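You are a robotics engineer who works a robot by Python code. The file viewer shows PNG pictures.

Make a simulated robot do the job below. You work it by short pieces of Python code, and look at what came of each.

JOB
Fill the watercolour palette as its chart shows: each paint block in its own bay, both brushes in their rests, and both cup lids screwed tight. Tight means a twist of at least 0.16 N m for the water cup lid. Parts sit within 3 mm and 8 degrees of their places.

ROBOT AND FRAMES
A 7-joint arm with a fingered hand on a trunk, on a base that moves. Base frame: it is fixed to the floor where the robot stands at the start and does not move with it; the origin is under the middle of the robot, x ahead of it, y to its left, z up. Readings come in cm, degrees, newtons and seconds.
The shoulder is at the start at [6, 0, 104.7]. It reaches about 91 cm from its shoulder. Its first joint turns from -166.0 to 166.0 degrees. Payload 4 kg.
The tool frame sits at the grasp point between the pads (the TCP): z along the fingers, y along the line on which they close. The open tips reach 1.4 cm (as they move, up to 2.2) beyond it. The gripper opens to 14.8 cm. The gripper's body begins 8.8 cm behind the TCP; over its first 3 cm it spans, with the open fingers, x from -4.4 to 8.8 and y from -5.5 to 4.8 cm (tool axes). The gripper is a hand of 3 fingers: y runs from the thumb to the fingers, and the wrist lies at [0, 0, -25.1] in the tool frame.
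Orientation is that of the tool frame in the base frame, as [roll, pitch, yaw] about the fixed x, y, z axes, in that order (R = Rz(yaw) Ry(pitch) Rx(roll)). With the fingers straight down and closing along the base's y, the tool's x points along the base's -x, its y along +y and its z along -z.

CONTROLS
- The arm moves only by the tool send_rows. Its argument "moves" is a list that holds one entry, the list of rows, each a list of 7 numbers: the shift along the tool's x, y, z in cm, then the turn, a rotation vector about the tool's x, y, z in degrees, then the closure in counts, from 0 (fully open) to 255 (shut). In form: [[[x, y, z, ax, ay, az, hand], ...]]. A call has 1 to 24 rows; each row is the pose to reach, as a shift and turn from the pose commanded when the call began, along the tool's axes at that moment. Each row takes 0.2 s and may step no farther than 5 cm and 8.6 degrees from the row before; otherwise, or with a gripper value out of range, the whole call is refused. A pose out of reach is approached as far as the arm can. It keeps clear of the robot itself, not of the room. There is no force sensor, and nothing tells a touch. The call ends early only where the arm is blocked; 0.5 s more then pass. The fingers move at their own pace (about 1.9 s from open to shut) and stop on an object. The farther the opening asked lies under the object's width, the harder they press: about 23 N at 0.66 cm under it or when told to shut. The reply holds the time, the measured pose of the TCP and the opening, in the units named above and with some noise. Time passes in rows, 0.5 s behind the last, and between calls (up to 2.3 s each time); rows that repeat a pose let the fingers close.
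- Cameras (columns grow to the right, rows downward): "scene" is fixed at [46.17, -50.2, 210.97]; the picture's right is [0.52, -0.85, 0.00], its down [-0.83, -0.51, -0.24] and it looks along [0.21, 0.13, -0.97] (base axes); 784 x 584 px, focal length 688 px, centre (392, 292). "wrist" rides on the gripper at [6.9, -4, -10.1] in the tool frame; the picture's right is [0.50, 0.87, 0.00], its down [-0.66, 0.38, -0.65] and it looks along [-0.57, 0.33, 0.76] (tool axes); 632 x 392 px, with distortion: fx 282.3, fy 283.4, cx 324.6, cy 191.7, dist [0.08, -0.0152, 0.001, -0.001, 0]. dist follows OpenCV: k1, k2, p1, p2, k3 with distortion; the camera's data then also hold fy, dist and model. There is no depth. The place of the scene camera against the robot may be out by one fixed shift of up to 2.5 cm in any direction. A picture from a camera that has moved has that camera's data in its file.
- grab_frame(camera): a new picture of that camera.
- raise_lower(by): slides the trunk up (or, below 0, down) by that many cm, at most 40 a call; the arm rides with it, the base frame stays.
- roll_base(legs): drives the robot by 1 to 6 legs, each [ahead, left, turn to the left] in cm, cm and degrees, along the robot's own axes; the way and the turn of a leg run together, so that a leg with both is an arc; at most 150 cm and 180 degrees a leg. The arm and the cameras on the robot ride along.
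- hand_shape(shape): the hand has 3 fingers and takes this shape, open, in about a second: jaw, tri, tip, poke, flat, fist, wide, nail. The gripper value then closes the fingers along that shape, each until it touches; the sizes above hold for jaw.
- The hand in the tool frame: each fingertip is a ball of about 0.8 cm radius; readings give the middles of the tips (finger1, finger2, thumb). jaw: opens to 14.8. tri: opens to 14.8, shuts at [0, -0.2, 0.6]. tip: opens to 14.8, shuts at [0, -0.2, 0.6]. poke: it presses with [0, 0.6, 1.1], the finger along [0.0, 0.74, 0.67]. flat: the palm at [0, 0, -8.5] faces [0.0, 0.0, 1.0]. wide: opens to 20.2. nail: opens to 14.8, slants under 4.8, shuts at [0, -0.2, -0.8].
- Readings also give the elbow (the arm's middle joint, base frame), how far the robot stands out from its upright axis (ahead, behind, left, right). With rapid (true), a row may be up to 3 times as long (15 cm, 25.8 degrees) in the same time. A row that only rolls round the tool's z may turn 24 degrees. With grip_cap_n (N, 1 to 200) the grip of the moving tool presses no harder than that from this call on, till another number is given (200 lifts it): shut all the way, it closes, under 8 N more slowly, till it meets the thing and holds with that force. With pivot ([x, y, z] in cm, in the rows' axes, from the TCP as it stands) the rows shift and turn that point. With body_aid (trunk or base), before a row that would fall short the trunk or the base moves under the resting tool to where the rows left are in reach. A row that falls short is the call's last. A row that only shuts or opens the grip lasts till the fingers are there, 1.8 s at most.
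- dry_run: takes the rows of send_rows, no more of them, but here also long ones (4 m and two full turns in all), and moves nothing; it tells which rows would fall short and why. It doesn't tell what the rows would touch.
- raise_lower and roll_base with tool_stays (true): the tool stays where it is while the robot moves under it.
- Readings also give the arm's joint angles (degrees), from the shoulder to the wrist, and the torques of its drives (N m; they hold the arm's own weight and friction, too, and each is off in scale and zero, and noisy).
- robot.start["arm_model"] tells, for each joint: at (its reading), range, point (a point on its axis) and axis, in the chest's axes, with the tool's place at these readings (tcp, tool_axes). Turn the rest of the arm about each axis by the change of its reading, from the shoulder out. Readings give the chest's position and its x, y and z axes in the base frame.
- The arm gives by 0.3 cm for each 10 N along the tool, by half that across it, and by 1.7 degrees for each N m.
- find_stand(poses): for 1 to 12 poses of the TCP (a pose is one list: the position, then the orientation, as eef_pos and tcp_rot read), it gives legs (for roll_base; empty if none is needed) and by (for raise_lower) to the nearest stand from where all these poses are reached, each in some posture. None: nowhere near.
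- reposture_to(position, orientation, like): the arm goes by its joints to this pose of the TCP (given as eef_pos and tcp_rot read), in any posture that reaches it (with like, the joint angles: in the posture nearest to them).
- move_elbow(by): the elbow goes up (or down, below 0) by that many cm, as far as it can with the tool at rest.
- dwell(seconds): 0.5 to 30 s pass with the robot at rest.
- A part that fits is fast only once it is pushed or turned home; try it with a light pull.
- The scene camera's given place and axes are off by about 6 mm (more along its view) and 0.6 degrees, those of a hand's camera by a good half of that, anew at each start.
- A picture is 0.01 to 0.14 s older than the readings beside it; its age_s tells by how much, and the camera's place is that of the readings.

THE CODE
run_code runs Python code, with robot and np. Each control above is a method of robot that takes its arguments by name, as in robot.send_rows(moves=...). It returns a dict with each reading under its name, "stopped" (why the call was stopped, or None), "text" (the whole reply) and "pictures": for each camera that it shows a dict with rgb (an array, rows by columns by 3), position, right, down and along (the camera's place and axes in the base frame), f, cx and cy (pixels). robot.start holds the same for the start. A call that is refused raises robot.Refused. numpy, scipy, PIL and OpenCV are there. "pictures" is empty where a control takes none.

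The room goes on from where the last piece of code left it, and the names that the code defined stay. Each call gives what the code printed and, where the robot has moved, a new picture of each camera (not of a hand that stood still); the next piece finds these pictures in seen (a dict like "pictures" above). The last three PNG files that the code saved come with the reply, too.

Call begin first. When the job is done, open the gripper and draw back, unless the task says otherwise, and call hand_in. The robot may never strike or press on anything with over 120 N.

Request:
begin()

```text
The code runs in /workdir/runs/start0.
clock: 0.0
eef_pos: [10.16, -29.5, 118.11]
tcp_rot: [-180.0, 0.0, -179.9]
opening: 14.79
shape: jaw
fingertips: [[7.07, 4.07, 0.59], [-7.11, 4.11, 0.58], [-0.01, -8.2, 0.63]]
joint angles: [-4.8, -29.9, -55.1, 98.3, -24.5, 99.1, -140.4]
joint torques: [0.31, 2.65, 5.02, -5.7, -0.03, 0.01, -0.02]
elbow: [-9.02, -4.19, 134.94]
trunk travel left (down, up): [-48.2, 10.8]
robot x, y, heading: [-0.05, 0.01, 0.1]
stands out: [26.1, 28.5, 32.5, 38.5]
chest position: [-0.04, 0.01, 104.83]
chest axes: [[1.0, 0.0, 0.0001], [0.0, 1.0, 0.0], [-0.0001, 0.0, 1.0]]
at 0 s; pictures: scene, wrist
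```

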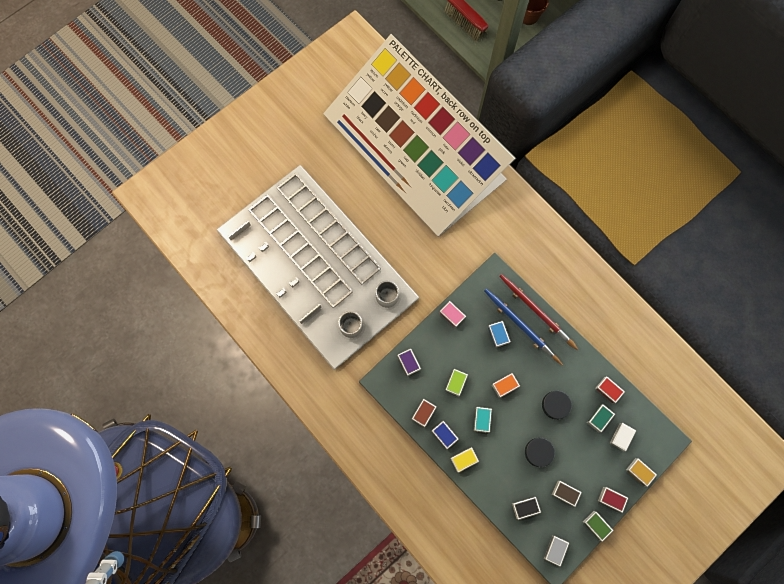

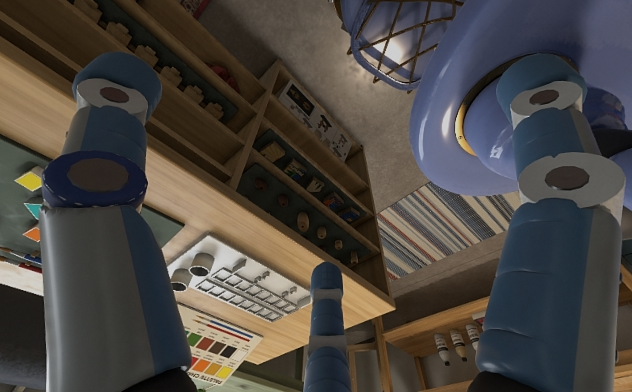

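```python
import numpy as np, cv2, json
from PIL import Image
s=robot.start
for k,v in s.items():
    if k!='pictures': print(k, v)
for c,p in s['pictures'].items():
    print(c,{k:v for k,v in p.items() if k!='rgb'})
im=Image.fromarray(s['pictures']['scene']['rgb'])
im.crop((300,20,540,250)).resize((1200,1150),Image.LANCZOS).save('a.png')
im.crop((200,150,440,380)).resize((1200,1150),Image.LANCZOS).save('b.png')
im.crop((350,240,700,584)).resize((1225,1204),Image.LANCZOS).save('c.png')
```

```text
stopped None
text clock: 0.0
eef_pos: [10.16, -29.5, 118.11]
tcp_rot: [-180.0, 0.0, -179.9]
opening: 14.79
shape: jaw
fingertips: [[7.07, 4.07, 0.59], [-7.11, 4.11, 0.58], [-0.01, -8.2, 0.63]]
joint angles: [-4.8, -29.9, -55.1, 98.3, -24.5, 99.1, -140.4]
joint torques: [0.31, 2.65, 5.02, -5.7, -0.03, 0.01, -0.02]
elbow: [-9.02, -4.19, 134.94]
trunk travel left (down, up): [-48.2, 10.8]
robot x, y, heading: [-0.05, 0.01, 0.1]
stands out: [26.1, 28.5, 32.5, 38.5]
chest position: [-0.04, 0.01, 104.83]
chest axes: [[1.0, 0.0, 0.0001], [0.0, 1.0, 0.0], [-0.0001, 0.0, 1.0]]
clock 0.0
eef_pos [10.16, -29.5, 118.11]
tcp_rot [-180.0, 0.0, -179.9]
opening 14.79
shape jaw
fingertips [[7.07, 4.07, 0.59], [-7.11, 4.11, 0.58], [-0.01, -8.2, 0.63]]
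joint angles [-4.8, -29.9, -55.1, 98.3, -24.5, 99.1, -140.4]
joint torques [0.31, 2.65, 5.02, -5.7, -0.03, 0.01, -0.02]
elbow [-9.02, -4.19, 134.94]
trunk travel left (down, up) [-48.2, 10.8]
robot x, y, heading [-0.05, 0.01, 0.1]
stands out [26.1, 28.5, 32.5, 38.5]
chest position [-0.04, 0.01, 104.83]
chest axes [[1.0, 0.0, 0.0001], [0.0, 1.0, 0.0], [-0.0001, 0.0, 1.0]]
arm_model {'at': [-4.8, -29.94, -55.1, 98.31, -24.47, 99.06, -140.44], 'range': [[-164.0, 164.0], [-84.0, 118.0], [-147.0, 147.0], [2.0, 147.0], [-164.0, 164.0], [-115.0, 115.0], [-172.0, 172.0]], 'point': [[6.01, 0.0, -16.17], [6.01, 0.0, 0.02], [0.99, -0.42, 8.77], [-8.67, -4.24, 30.23], [-3.67, -12.68, 35.14], [10.16, -29.43, 38.6], [10.16, -29.43, 31.6]], 'axis': [[-0.0001, 0.0, -1.0], [-0.0837, 0.9965, 0.0], [-0.4972, -0.0418, 0.8666], [0.6604, 0.6295, 0.4093], [0.6286, -0.7616, 0.1572], [0.7712, 0.6366, 0.0002], [0.0, 0.0003, -1.0]], 'slides': [False, False, False, False, False, False, False], 'tcp': [10.16, -29.42, 13.53], 'tool_axes': [[-1.0, 0.0004, 0.0], [0.0004, 1.0, 0.0003], [0.0, 0.0003, -1.0]]}
scene {'position': array([ 46.17, -50.2 , 210.97]), 'right': array([ 0.522, -0.853,  0.   ]), 'down': array([-0.8273, -0.5062, -0.2437]), 'along': array([ 0.2079,  0.1272, -0.9699]), 'f': 687.7, 'cx': 392.0, 'cy': 292.0, 'age_s': 0.043}
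wrist {'position': array([  3.24, -33.44, 128.29]), 'right': array([-5.003e-01,  8.658e-01, -1.000e-04]), 'down': array([0.655 , 0.3786, 0.6539]), 'along': array([ 0.5662,  0.3271, -0.7566]), 'f': 282.3, 'cx': 324.6, 'cy': 191.7, 'fy': 283.4, 'dist': array([ 0.08  , -0.0152,  0.001 , -0.001 ,  0.    ]), 'model': 'radial', 'age_s': 0.029}
at 0 s; pictures: a.png, b.png, c.png
```

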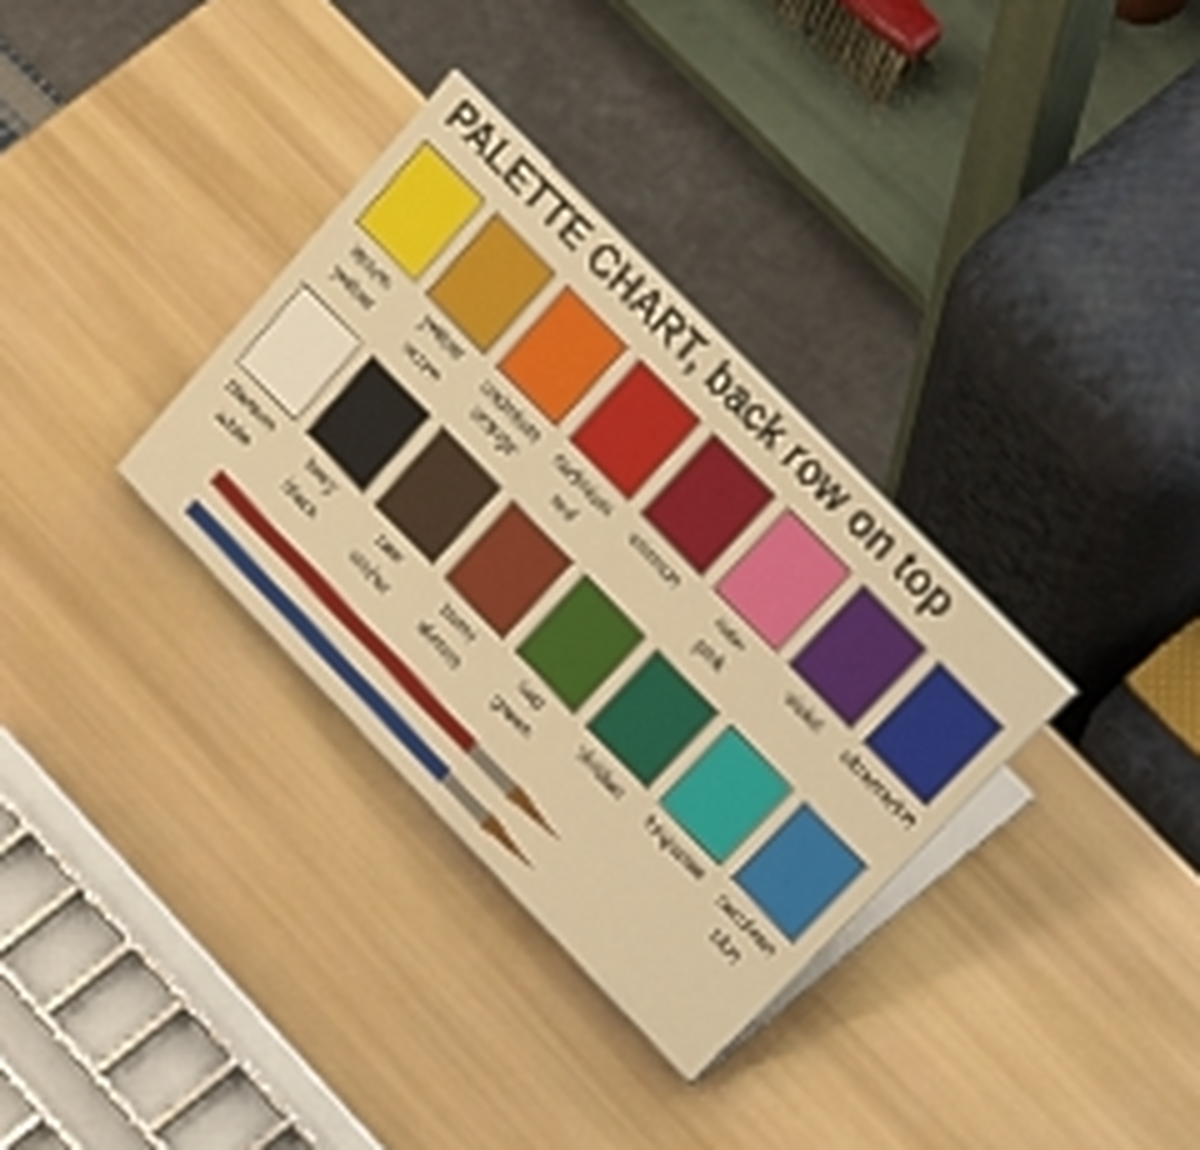

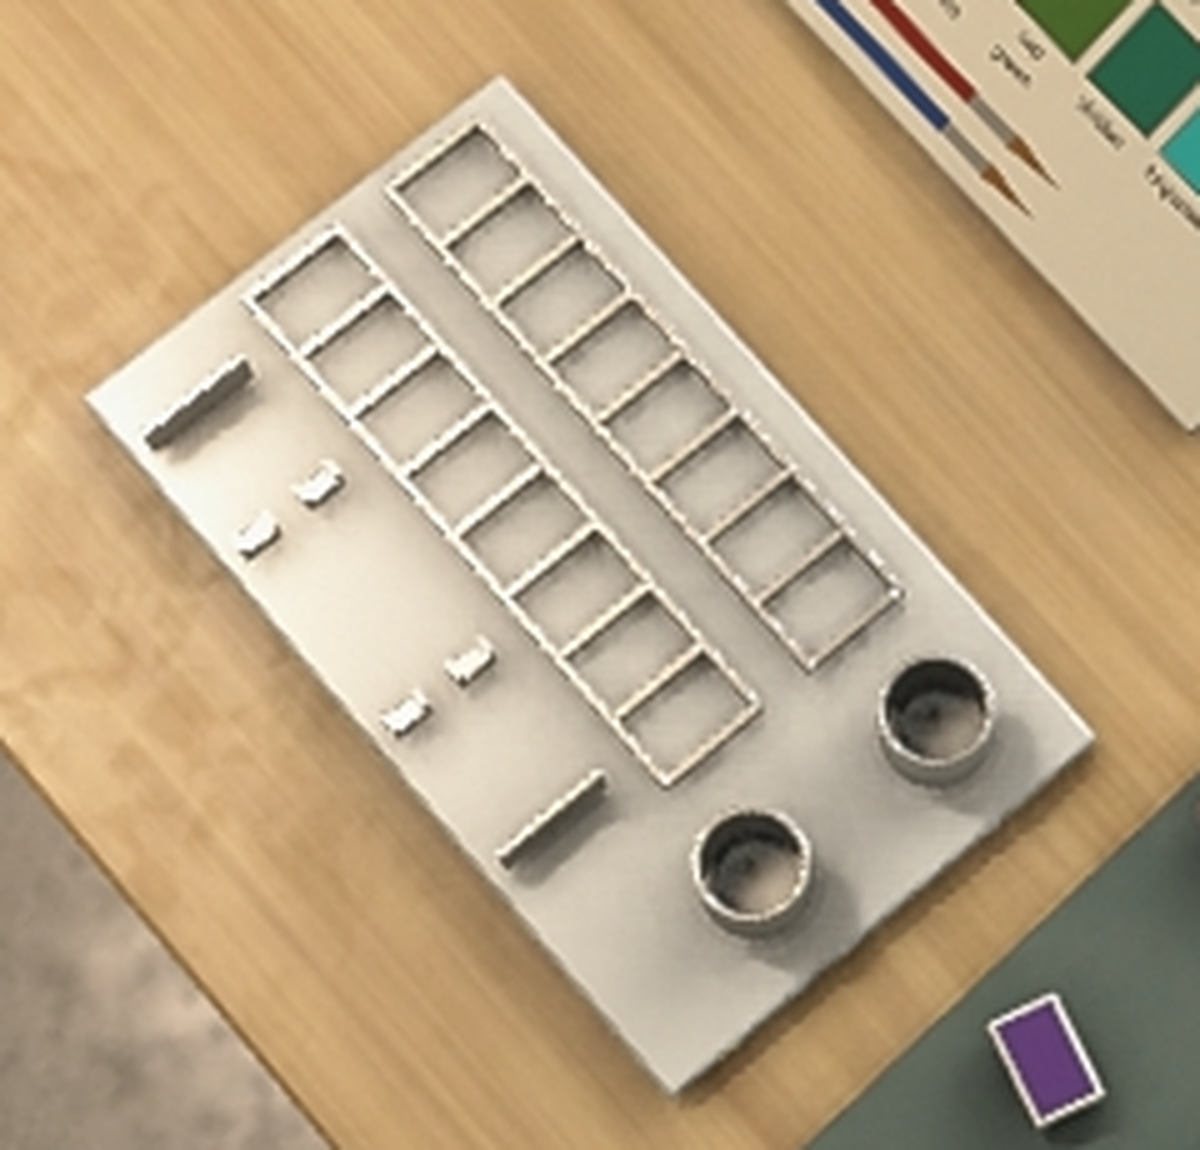

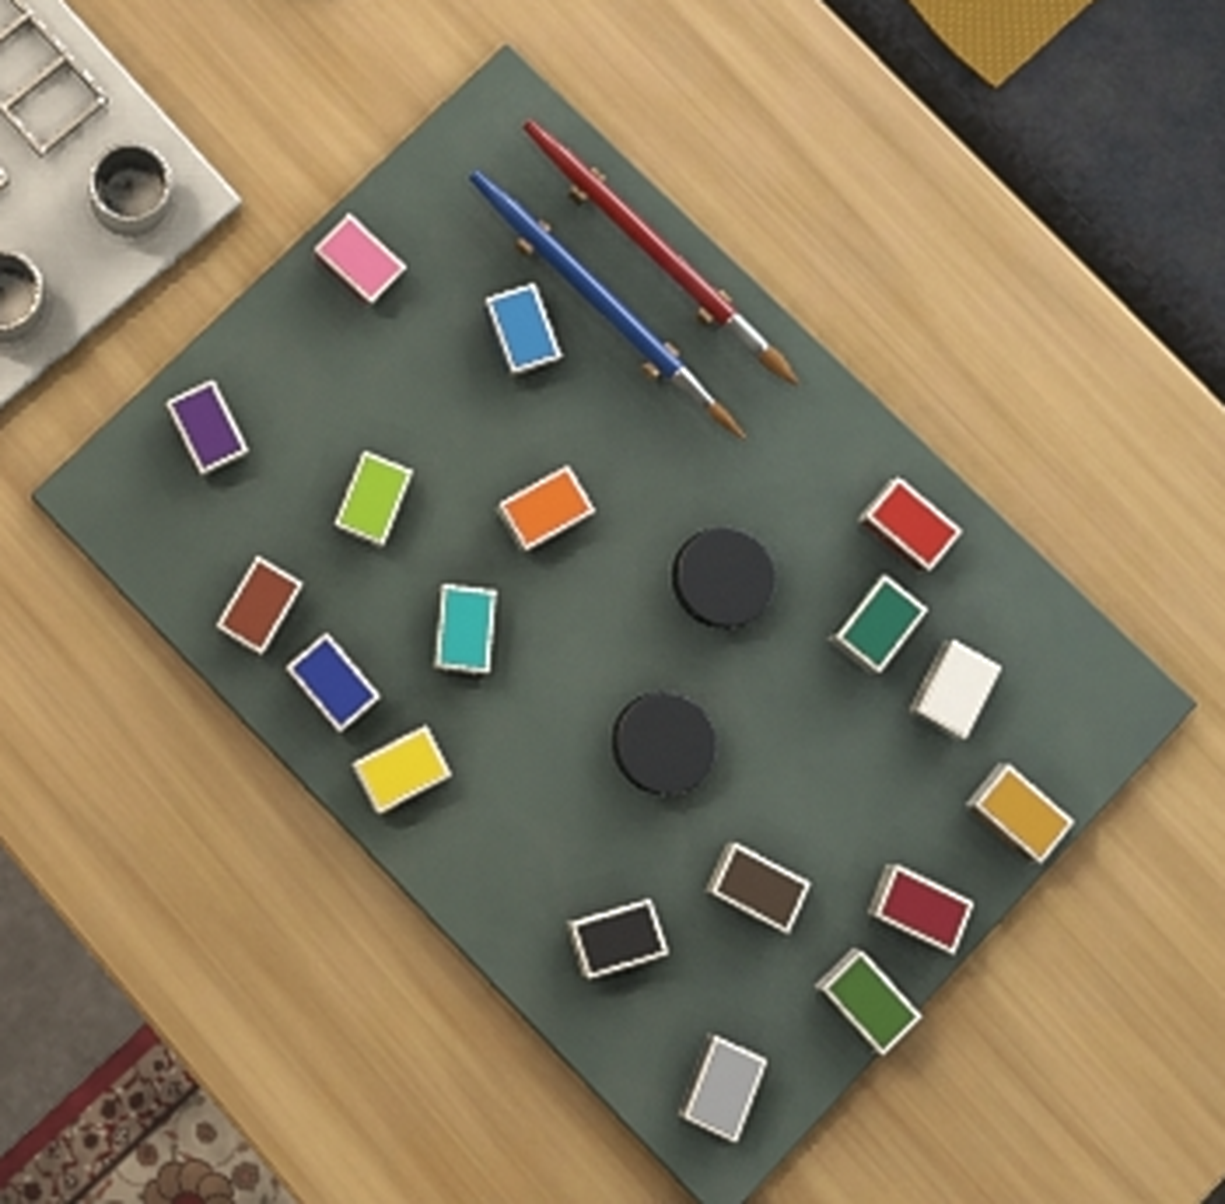

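```python
from scipy.spatial.transform import Rotation as Rot
def ray(p,u,v):
    if 'dist' in p and p.get('dist') is not None:
        K=np.array([[p['f'],0,p['cx']],[0,p['fy'],p['cy']],[0,0,1]])
        x,y=cv2.undistortPointsIter(np.array([[[u,v]]],float),K,np.array(p['dist']),None,None,(3,50,1e-9))[0,0]
    else:
        x,y=(u-p['cx'])/p['f'],(v-p['cy'])/p['f']
    d=np.array(p['along'])+x*np.array(p['right'])+y*np.array(p['down'])
    return np.array(p['position'],float),d/np.linalg.norm(d)
def onz(p,u,v,z):
    o,d=ray(p,u,v); return o+d*(z-o[2])/d[2]
def proj(p,P):
    P=np.atleast_2d(P)-np.array(p['position'])
    X=P@np.array(p['right']);Y=P@np.array(p['down']);Z=P@np.array(p['along'])
    x=X/Z;y=Y/Z
    if p.get('dist') is not None:
        k1,k2,p1,p2,k3=p['dist'];r2=x*x+y*y;g=1+k1*r2+k2*r2**2+k3*r2**3
        x,y=x*g+2*p1*x*y+p2*(r2+2*x*x),y*g+p1*(r2+2*y*y)+2*p2*x*y
    return np.c_[p['cx']+p['f']*x,p['cy']+p.get('fy',p['f'])*y]
def tri(obs):
    A=np.zeros((3,3));b=np.zeros(3);rs=[]
    for p,u,v in obs:
        o,d=ray(p,u,v);M=np.eye(3)-np.outer(d,d);A+=M;b+=M@o;rs.append((o,M))
    X=np.linalg.solve(A,b)
    return X,[float(np.linalg.norm(M@(X-o))) for o,M in rs]
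S0=s['pictures']['scene'];W0=s['pictures']['wrist']
print(tri([(S0,113,190),(W0,395,309)]))
print(tri([(S0,218,231),(W0,312,293)]))
print(tri([(S0,337,368),(W0,207,235)]))
print(tri([(S0,465,460),(W0,30,181)]))
Image.fromarray(W0['rgb']).resize((1896,1176),Image.LANCZOS).save('a.png')
```

```text
(array([61.54431619, 22.70652012, 87.93494317]), [0.6479134333573302, 0.6479134333573335])
(array([65.56864978, -0.68521749, 88.44021237]), [0.5842970760336752, 0.5842970760336872])
(array([ 55.39864593, -32.38362203,  88.666039  ]), [0.6986507943373785, 0.6986507943373735])
(array([ 53.54796659, -60.0001293 ,  90.13978521]), [0.45505936247085294, 0.4550593624708239])
at 0 s; pictures: a.png
```

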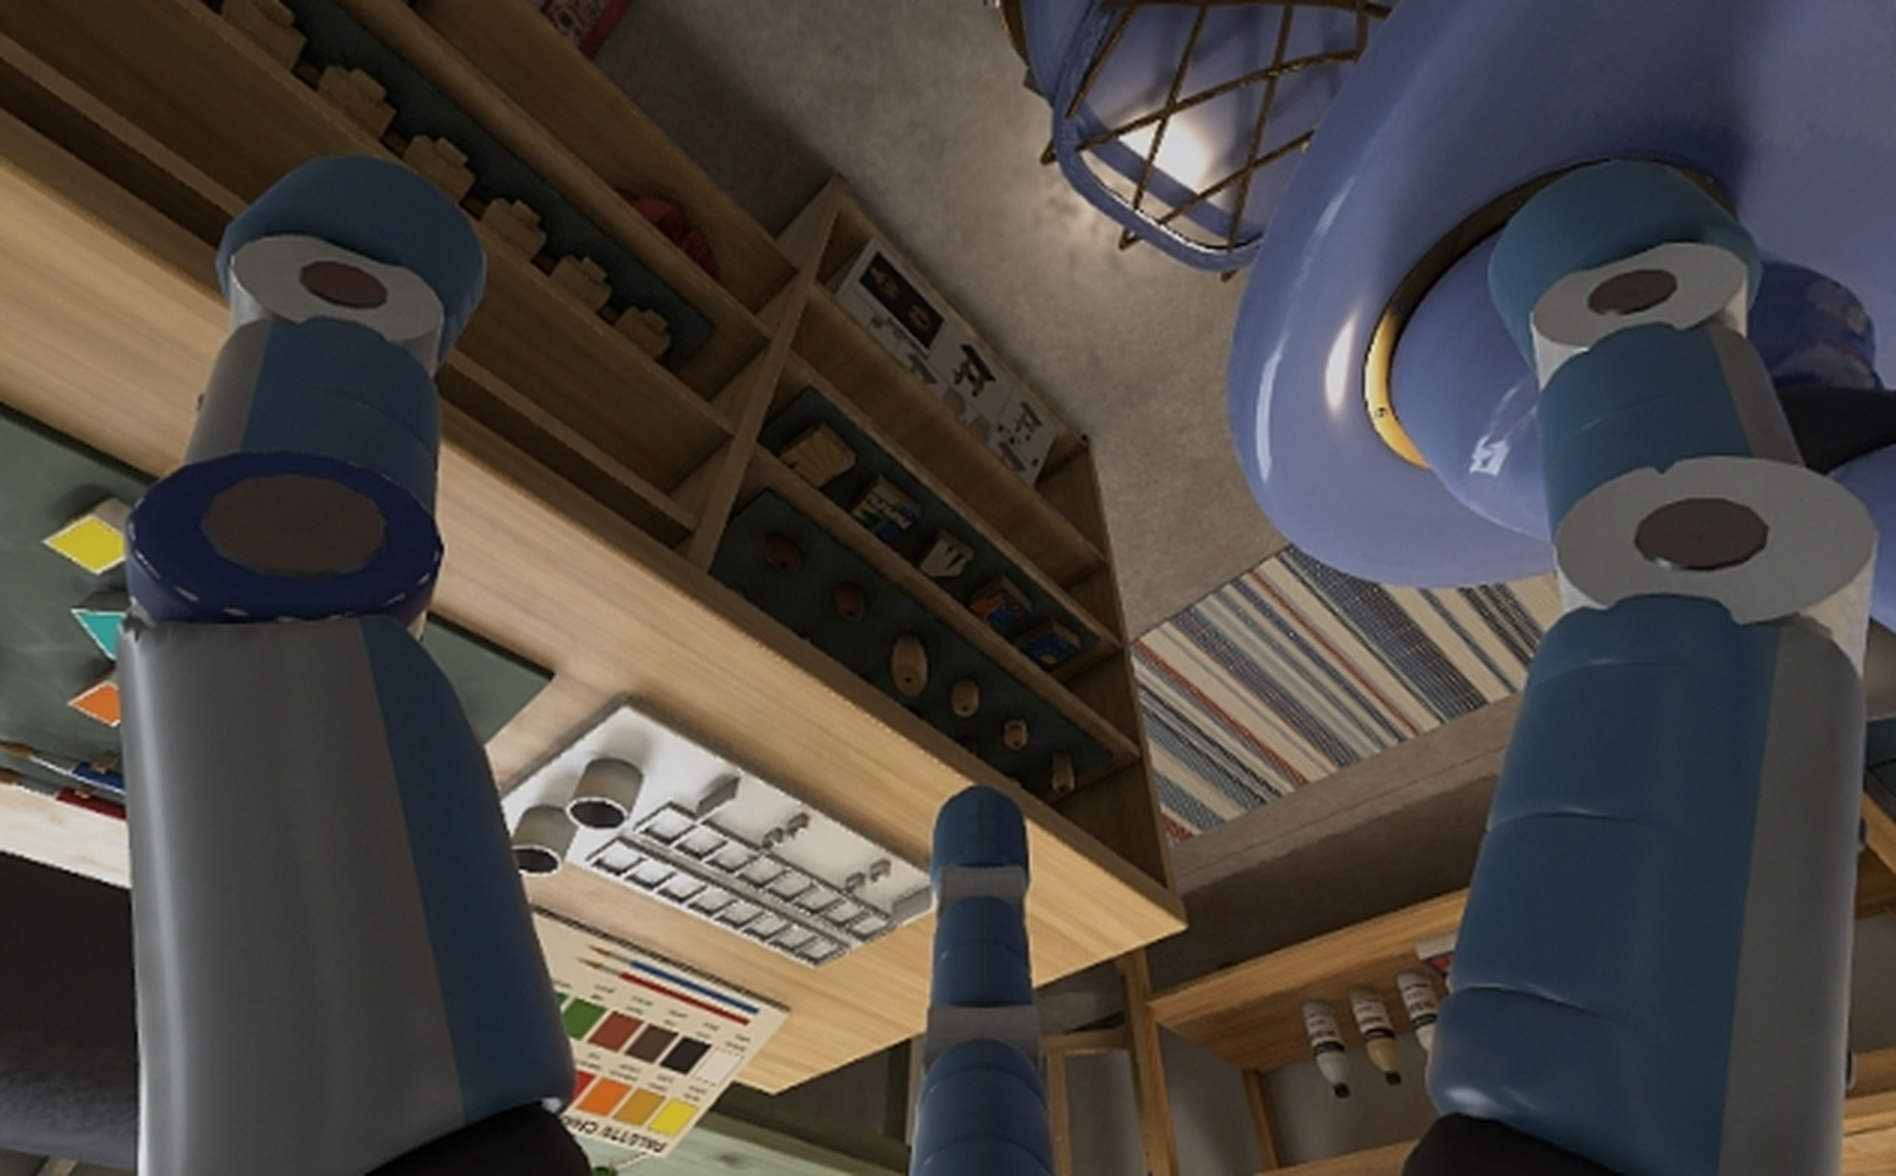

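```python
for n,(u,v) in dict(tFL=(113,190),tBL=(356,10),tF2=(437,583),tB2=(783,440),pal1=(218,230),pal2=(300,165),pal3=(419,298),pal4=(335,368),mat1=(360,382),mat2=(495,253),mat3=(691,441),ch1=(324,114),ch2=(438,236),ch3=(506,179)).items():
    print(n,onz(S0,u,v,88).round(1))
px=dict(pink=(453,314),cerulean=(500,334),violet=(409,362),lime=(457,382),orange=(506,385),sienna=(424,413),turq=(483,419),ultra=(445,435),lemon=(465,460),red=(610,389),viridian=(602,418),white=(624,437),ochre=(642,472),crimson=(614,499),umber=(567,493),black=(527,508),sap=(598,526),grey=(557,551),lidA=(557,405),lidB=(540,452))
for n,(u,v) in px.items(): print(n,onz(S0,u,v,90).round(1))
```

```text
tFL [61.8 22.  88. ]
tBL [119.6   3.4  88. ]
tF2 [ 33.8 -66.6  88. ]
tB2 [  85.5 -106.3   88. ]
pal1 [65.7  0.2 88. ]
pal2 [84.8 -5.7 88. ]
pal3 [ 74.2 -38.9  88. ]
pal4 [ 55.2 -32.7  88. ]
mat1 [ 55.4 -37.8  88. ]
mat2 [ 89.  -46.6  88. ]
mat3 [ 76.9 -92.7  88. ]
ch1 [96.4 -3.7 88. ]
ch2 [ 86.3 -35.8  88. ]
ch3 [103.1 -41.1  88. ]
pink [ 74.3 -45.8  90. ]
cerulean [ 75.6 -54.8  90. ]
violet [ 62.8 -43.6  90. ]
lime [ 64.2 -52.6  90. ]
orange [ 68.2 -60.2  90. ]
sienna [ 56.5 -50.4  90. ]
turq [ 61.  -59.6  90. ]
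ultra [ 55.2 -55.4  90. ]
lemon [ 53.4 -60.4  90. ]
red [ 77.1 -76.   90. ]
viridian [ 71.9 -77.1  90. ]
white [ 71.  -81.9  90. ]
ochre [ 67.4 -87.1  90. ]
crimson [ 60.9 -85.   90. ]
umber [ 57.7 -77.8  90. ]
black [ 52.  -73.2  90. ]
sap [ 55.7 -84.7  90. ]
grey [ 48.6 -80.7  90. ]
lidA [ 69.8 -69.4  90. ]
lidB [ 61.2 -70.7  90. ]
at 0 s; pictures: none, as the robot has not moved
```

```python
def hold(g,n=1,**k):
    return robot.send_rows(moves=[[[0,0,0,0,0,0,g]]*n],**k)
tab={}
for sh in ['jaw','tip','tri','nail']:
    r=robot.hand_shape(shape=sh)
    print(sh,r['opening'],r['fingertips'])
    ims=[]
    for g in [60,120,150,170,190,210,230,255]:
        r=hold(g,2)
        print('  ',g,r['opening'],r['fingertips'],r['clock'])
        tab[sh,g]=r
        if g in(150,190,210,255): ims.append(r['pictures']['wrist']['rgb'] if 'wrist' in r['pictures'] else robot.grab_frame(camera='wrist')['pictures']['wrist']['rgb'])
    if sh in('jaw','tip','nail'): Image.fromarray(np.vstack([np.hstack(ims[:2]),np.hstack(ims[2:])])).save(sh+'.png')
    hold(0,2)
print(r['text'])
```

```text
jaw 14.79 [[7.07, 4.07, 0.59], [-7.11, 4.11, 0.58], [-0.01, -8.2, 0.63]]
   60 11.08 [[5.63, 3.22, 0.64], [-5.6, 3.21, 0.65], [-0.01, -6.43, 0.56]] 2.3
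   120 7.71 [[3.98, 2.29, 0.54], [-3.96, 2.22, 0.56], [0.03, -4.74, 0.5]] 4.0
   150 6.04 [[3.3, 1.86, 0.63], [-3.26, 1.91, 0.6], [0.05, -3.76, 0.6]] 5.2
   170 5.04 [[2.86, 1.64, 0.63], [-2.8, 1.58, 0.6], [0.03, -3.27, 0.65]] 6.5
   190 3.65 [[2.34, 1.32, 0.65], [-2.26, 1.35, 0.65], [0.07, -2.64, 0.58]] 7.7
   210 2.54 [[1.84, 1.05, 0.54], [-1.67, 1.01, 0.59], [0.01, -2.1, 0.58]] 8.5
   230 1.28 [[1.13, 0.69, 0.62], [-1.21, 0.75, 0.48], [0.05, -1.45, 0.61]] 9.6
   255 0.0 [[0.54, 0.3, 0.57], [-0.53, 0.29, 0.6], [-0.06, -0.48, 0.64]] 10.8
tip 14.79 [[7.08, 4.11, 0.64], [-7.05, 4.04, 0.59], [0.05, -8.17, 0.59]]
   60 11.23 [[5.53, 3.22, 0.55], [-5.6, 3.22, 0.63], [0.0, -6.42, 0.63]] 15.6
   120 7.68 [[3.96, 2.29, 0.59], [-3.99, 2.29, 0.56], [0.01, -4.65, 0.58]] 17.1
   150 6.04 [[3.33, 1.88, 0.64], [-3.31, 1.83, 0.58], [0.06, -3.8, 0.57]] 18.6
   170 4.91 [[2.83, 1.72, 0.6], [-2.87, 1.57, 0.6], [0.07, -3.24, 0.57]] 19.6
   190 3.63 [[2.3, 1.31, 0.58], [-2.31, 1.28, 0.59], [0.01, -2.7, 0.58]] 20.8
   210 2.56 [[1.69, 1.06, 0.62], [-1.81, 1.03, 0.57], [-0.05, -1.98, 0.63]] 21.6
   230 1.24 [[1.15, 0.72, 0.52], [-1.1, 0.74, 0.6], [-0.01, -1.45, 0.63]] 22.8
   255 0.0 [[0.46, 0.42, 0.58], [-0.46, 0.4, 0.69], [0.01, -0.48, 0.63]] 24.1
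tri 14.69 [[7.18, 4.11, 0.59], [-7.11, 4.08, 0.57], [0.03, -8.1, 0.59]]
   60 10.91 [[5.56, 3.22, 0.6], [-5.45, 3.18, 0.63], [0.06, -6.45, 0.56]] 28.1
   120 7.73 [[4.05, 2.48, 0.58], [-3.99, 2.33, 0.62], [0.0, -4.68, 0.6]] 29.6
   150 5.85 [[3.21, 1.92, 0.63], [-3.25, 1.78, 0.63], [-0.03, -3.82, 0.57]] 30.8
   170 4.73 [[2.73, 1.64, 0.64], [-2.78, 1.53, 0.63], [-0.02, -3.23, 0.55]] 32.0
   190 3.73 [[2.27, 1.24, 0.64], [-2.23, 1.31, 0.63], [-0.07, -2.71, 0.54]] 33.2
   210 2.68 [[1.81, 1.0, 0.58], [-1.73, 0.98, 0.53], [-0.06, -2.11, 0.63]] 34.5
   230 1.49 [[1.15, 0.63, 0.54], [-1.21, 0.73, 0.5], [0.02, -1.54, 0.63]] 35.8
   255 0.01 [[0.42, 0.29, 0.56], [-0.51, 0.44, 0.58], [0.0, -0.51, 0.64]] 37.0
nail 14.71 [[7.08, 4.06, 0.65], [-6.99, 4.15, 0.59], [-0.06, -8.17, 0.6]]
   60 10.78 [[5.4, 3.03, 0.62], [-5.52, 3.11, 0.61], [-0.02, -6.38, 0.61]] 41.1
   120 7.69 [[3.98, 2.25, 0.63], [-4.07, 2.35, 0.53], [-0.01, -4.66, 0.53]] 42.6
   150 5.87 [[3.32, 1.83, -0.07], [-3.18, 1.85, -0.15], [-0.05, -3.79, 0.02]] 44.1
   170 4.89 [[2.8, 1.59, -0.78], [-2.8, 1.62, -0.71], [0.01, -3.31, -0.79]] 45.5
   190 3.91 [[2.25, 1.36, -0.81], [-2.41, 1.49, -0.8], [0.01, -2.65, -0.79]] 46.5
   210 2.48 [[1.68, 1.05, -0.79], [-1.7, 1.02, -0.84], [-0.03, -2.09, -0.93]] 47.6
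   230 1.43 [[1.24, 0.68, -0.87], [-1.26, 0.69, -0.92], [-0.02, -1.57, -0.93]] 48.8
   255 0.0 [[0.54, 0.41, -0.94], [-0.5, 0.32, -0.78], [-0.01, -0.65, -0.91]] 50.1
clock: 50.1
eef_pos: [10.16, -29.5, 118.11]
tcp_rot: [-180.0, 0.0, -179.9]
opening: 0.0
shape: nail
fingertips: [[0.54, 0.41, -0.94], [-0.5, 0.32, -0.78], [-0.01, -0.65, -0.91]]
joint angles: [-4.8, -29.9, -55.1, 98.3, -24.5, 99.1, -140.4]
joint torques: [0.36, 2.65, 4.89, -5.63, -0.04, 0.01, -0.03]
elbow: [-9.02, -4.19, 134.94]
joints allow a turn about the tool's z of: [340.0, -10.0]
trunk travel left (down, up): [-48.2, 10.8]
robot x, y, heading: [-0.05, 0.01, 0.1]
stands out: [26.1, 28.5, 32.5, 35.6]
chest position: [-0.04, 0.01, 104.83]
chest axes: [[1.0, 0.0, 0.0001], [0.0, 1.0, 0.0], [-0.0001, 0.0, 1.0]]
at 51 s; pictures: scene, wrist, jaw.png, tip.png, nail.png
```

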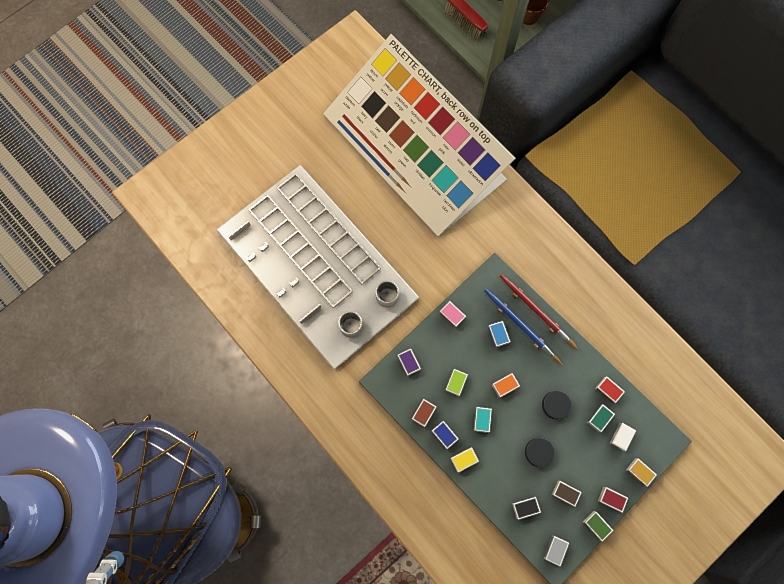

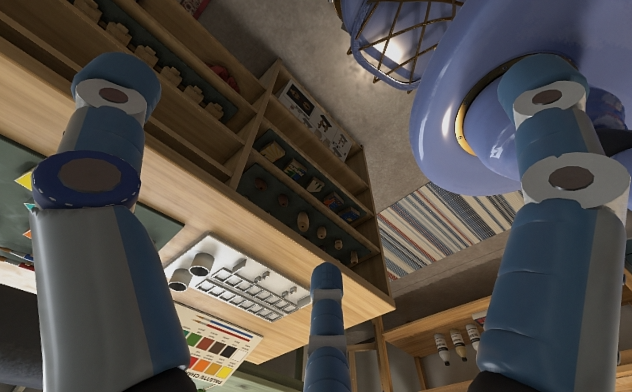

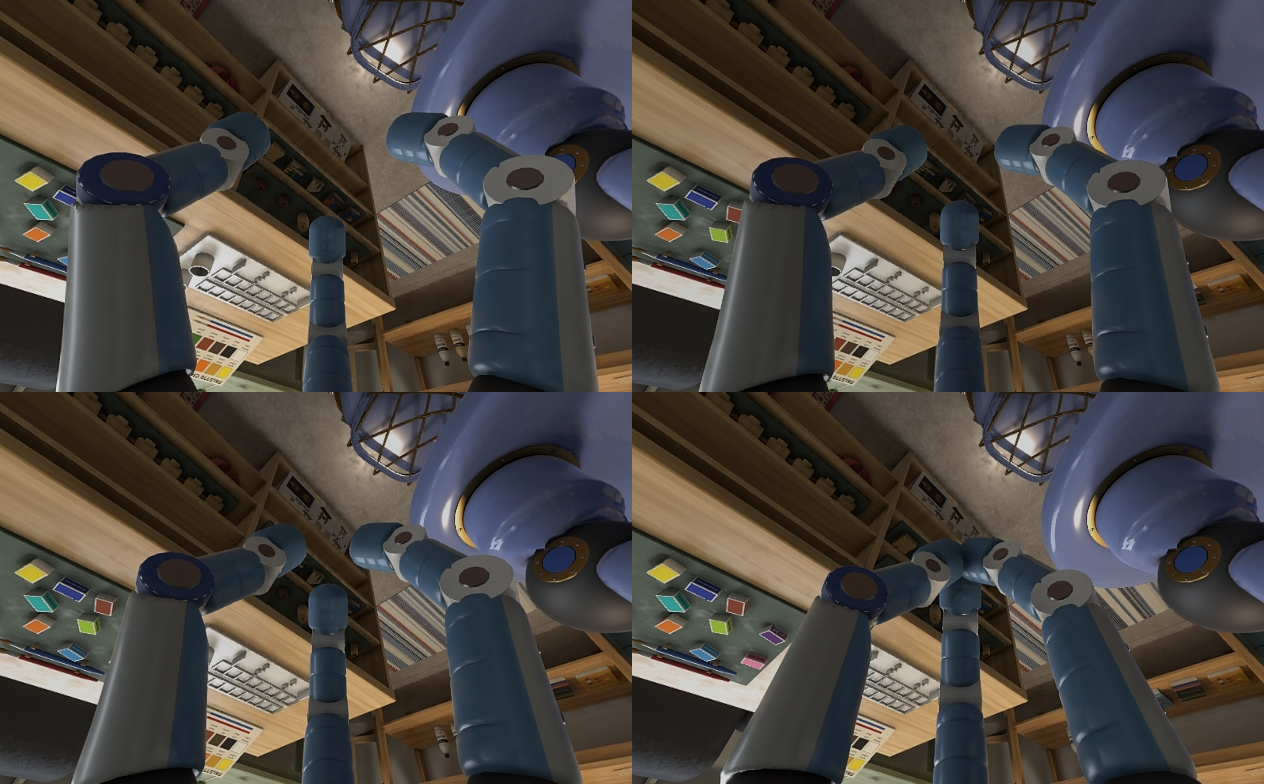

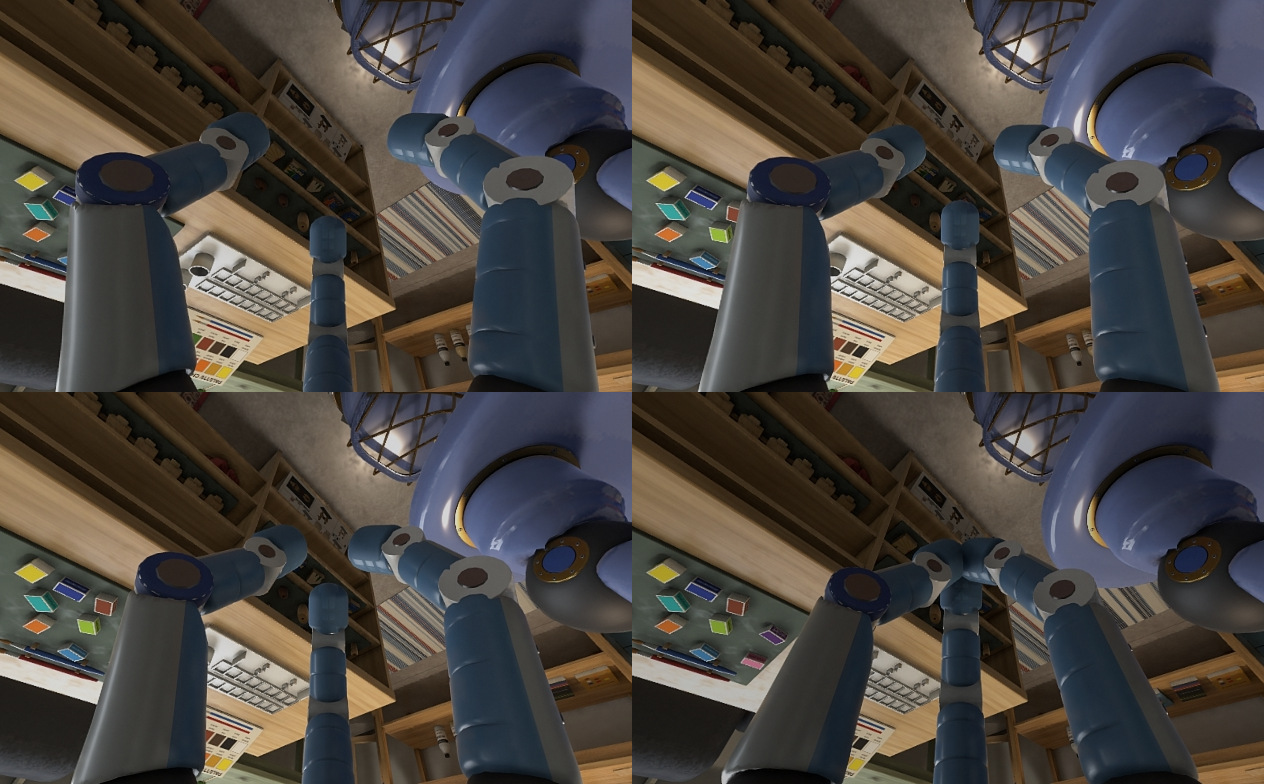

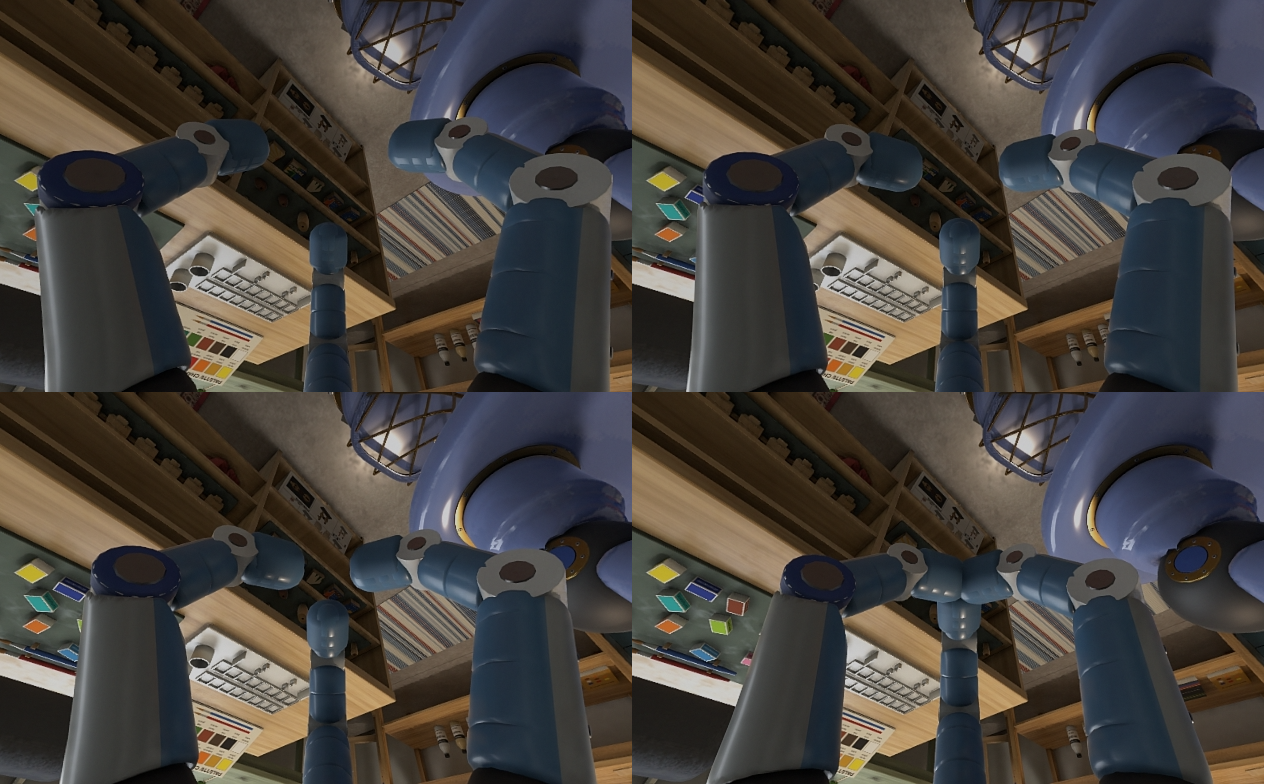

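```python
r=robot.hand_shape(shape='jaw')
r=robot.roll_base(legs=[[0,0,-17.5],[19,-15,0]])
print(r['text'])
```

```text
clock: 55.4
eef_pos: [14.3, -51.01, 118.35]
tcp_rot: [180.0, 0.0, 162.1]
opening: 14.63
shape: jaw
fingertips: [[7.2, 4.11, 0.6], [-7.15, 4.16, 0.53], [0.01, -8.24, 0.54]]
joint angles: [-4.8, -29.9, -55.1, 98.3, -24.5, 99.1, -140.4]
joint torques: [0.47, 2.46, 5.21, -5.65, -0.06, -0.02, -0.01]
elbow: [4.09, -21.19, 134.57]
trunk travel left (down, up): [-48.2, 10.8]
robot x, y, heading: [13.79, -19.72, -17.7]
stands out: [26.1, 32.3, 32.5, 38.5]
chest position: [13.61, -19.87, 104.69]
chest axes: [[0.952, -0.3061, 0.0002], [0.3061, 0.952, -0.0001], [-0.0002, 0.0002, 1.0]]
at 55 s; pictures: scene, wrist
```

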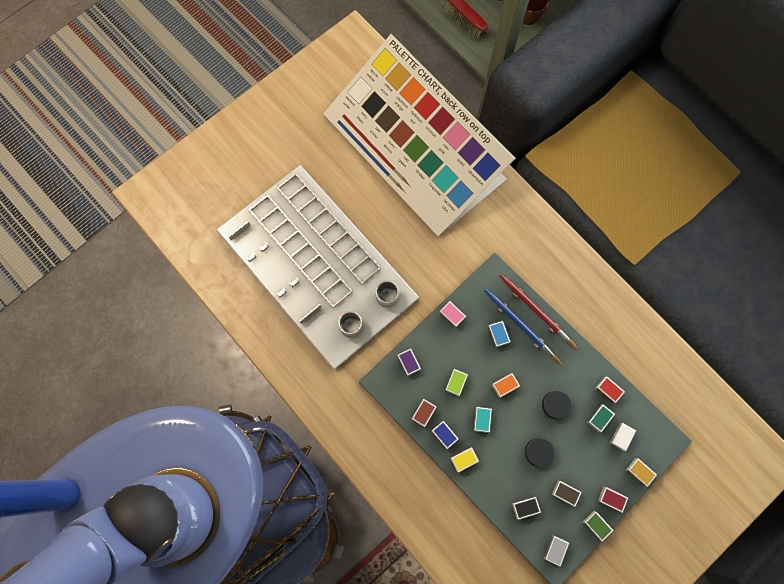

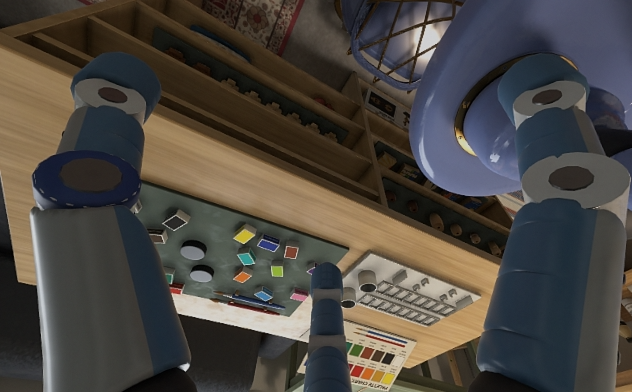

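```python
TH=-17.5
RT=Rot.from_euler('z',TH,degrees=True).as_matrix()   # table->base
def toT(p): return RT.T@np.asarray(p,float)
def toB(p): return RT@np.asarray(p,float)
def Rz(d): return Rot.from_euler('z',d,degrees=True).as_matrix()
def Rdown(psi):  # psi: table-frame direction from tool axis to camera
    return Rz(psi-210)@np.diag([-1.,1,-1])
def meas(r):
    return toT(r['eef_pos']), RT.T@Rot.from_euler('xyz',r['tcp_rot'],degrees=True).as_matrix()
class St: pass
C=St(); C.p,C.R=meas(r); C.g=0; C.r=r
def psi_of(R):
    d=R@np.array([0.866025,-0.5,0]); return np.degrees(np.arctan2(d[1],d[0]))
def camT(p):
    q=dict(p)
    for k in('position','right','down','along'): q[k]=toT(p[k])
    return q
def rows_for(p,R,g,step,astep,minrows=1):
    dp=C.R.T@(np.asarray(p,float)-C.p); rv=Rot.from_matrix(C.R.T@R).as_rotvec(degrees=True)
    n=int(max(minrows,np.ceil(np.linalg.norm(dp)/step-1e-9),np.ceil(np.linalg.norm(rv)/astep-1e-9)))
    return dp,rv,n
def send(rows,**k):
    r=robot.send_rows(moves=[[[float(x) for x in row] for row in rows]],**k); C.r=r
    last=np.array(rows[-1],float); C.g=last[6]
    C.p=C.p+C.R@last[:3]; C.R=C.R@Rot.from_rotvec(last[3:6],degrees=True).as_matrix()
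    pm,Rm=meas(r)
    if r['stopped']:
        print('STOPPED:',r['stopped']); C.p,C.R=pm,Rm
        raise RuntimeError('stopped')
    return r
def move(p=None,R=None,g=None,step=3.0,astep=7.0,extra=0,**k):
    p=C.p.copy() if p is None else np.asarray(p,float); R=C.R.copy() if R is None else R
    if np.isscalar(R): R=Rdown(R)
    g=C.g if g is None else g
    while True:
        dp,rv,n=rows_for(p,R,g,step,astep)
        m=min(n,24-extra)
        rows=[list(dp*(i/n))+list(rv*(i/n))+[g] for i in range(1,m+1)]
        if m==n: rows+= [rows[-1]]*extra
        r=send(rows,**k)
        if m==n: return r
def dry(p,R):
    if np.isscalar(R): R=Rdown(R)
    dp,rv,n=rows_for(p,R,0,1e3,1e3)
    return robot.dry_run(moves=[[[float(x) for x in list(dp)+list(rv)+[C.g]]]])['text']
def grip(g,n=1,**k): return send([[0,0,0,0,0,0,g]]*n,**k)
def stat():
    r=C.r; pm,Rm=meas(r)
    print('t',r['clock'],'cmd',C.p.round(2),round(psi_of(C.R),1),'meas',pm.round(2),round(psi_of(Rm),1),'zaxis',Rm[:,2].round(3),'open',r['opening'],'q',r['joint angles'])
def resync(r): C.r=r; C.p,C.R=meas(r)
def look(cam='wrist'):
    r=robot.grab_frame(camera=cam); return camT(r['pictures'][cam])
stat()
print(dry([60,-20,115],-90))
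print(dry([72,0,105],-90))
print(dry([80,19,90],-90))
print(robot.grab_frame(camera='wrist').keys())
```

```text
t 55.4 cmd [ 28.98 -44.35 118.35] -150.4 meas [ 28.98 -44.35 118.35] -150.4 zaxis [ 0.  0. -1.] open 14.63 q [-4.8, -29.9, -55.1, 98.3, -24.5, 99.1, -140.4]
every row is in reach
fingertips at the last pose, as now bent (base frame): [[43.1, -38.8, 114.3], [53.6, -29.2, 114.3], [56.7, -43.1, 114.3]]
every row is in reach
fingertips at the last pose, as now bent (base frame): [[60.6, -23.3, 104.3], [71.0, -13.7, 104.3], [74.1, -27.6, 104.3]]
every row is in reach
fingertips at the last pose, as now bent (base frame): [[73.9, -7.6, 89.3], [84.4, 2.0, 89.3], [87.5, -11.9, 89.3]]
dict_keys(['stopped', 'text', 'taken', 'pictures'])
at 55 s; pictures: scene, wrist
```

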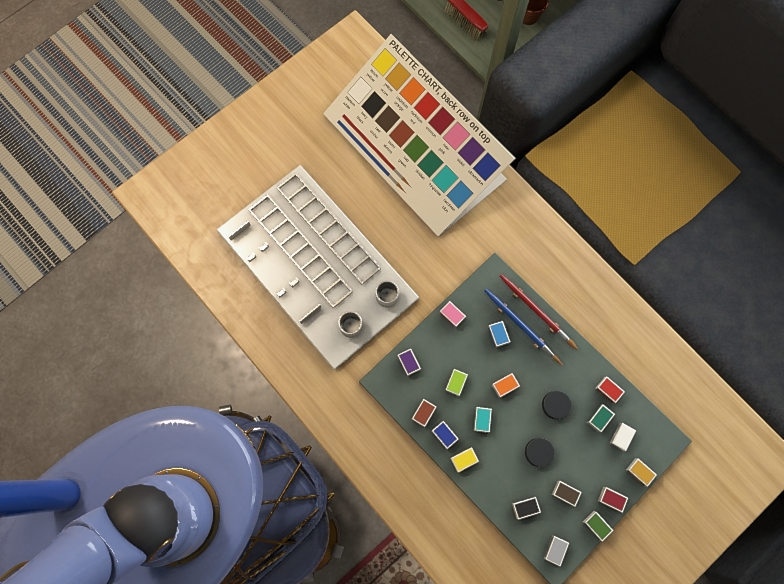

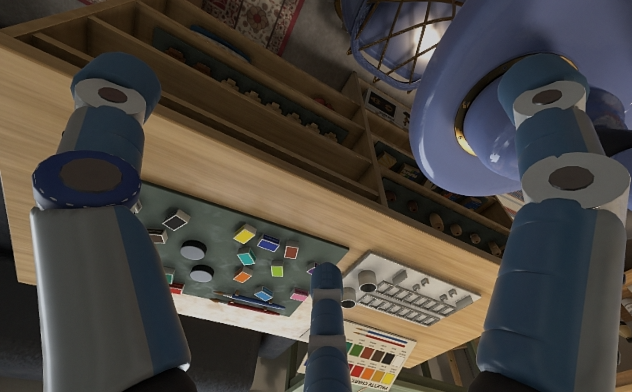

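```python
move([58,-25,115],-110,g=0)
move([70,-8,106],-90)
stat(); print(C.r['text'])
def up(p,name='a.png',k=3,box=None):
    im=Image.fromarray(p['rgb'] if isinstance(p,dict) else p)
    if box: im=im.crop(box)
    im.resize((int(im.width*k),int(im.height*k)),Image.BICUBIC).save(name)
V=[]
def snap():
    p=look(); p['cp']=C.p.copy(); p['cR']=C.R.copy(); p['mp'],p['mR']=meas(C.r); p['q']=C.r['joint angles']; V.append(p); return p
up(snap())
```

```text
t 60.7 cmd [ 70.  -8. 106.] -90.0 meas [ 69.51  -7.69 105.82] -90.1 zaxis [-0.001  0.005 -1.   ] open 14.63 q [-31.0, 18.3, -27.8, 88.7, 8.9, 75.2, -148.1]
clock: 60.7
eef_pos: [63.98, -28.24, 105.82]
tcp_rot: [179.8, 0.2, -137.6]
opening: 14.63
shape: jaw
fingertips: [[7.2, 4.11, 0.6], [-7.15, 4.16, 0.53], [0.01, -8.24, 0.54]]
joint angles: [-31.0, 18.3, -27.8, 88.7, 8.9, 75.2, -148.1]
joint torques: [0.36, -8.71, -1.52, -6.26, -0.05, -0.01, -0.03]
elbow: [33.07, -20.44, 135.55]
joints allow a turn about the tool's z of: [360.0, -30.0]
trunk travel left (down, up): [-48.2, 10.8]
robot x, y, heading: [13.77, -19.69, -17.7]
stands out: [59.0, 32.3, 32.5, 30.6]
chest position: [13.61, -19.84, 104.69]
chest axes: [[0.952, -0.3062, -0.0001], [0.3062, 0.952, -0.0001], [0.0001, 0.0001, 1.0]]
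at 61 s; pictures: scene, wrist, a.png
```

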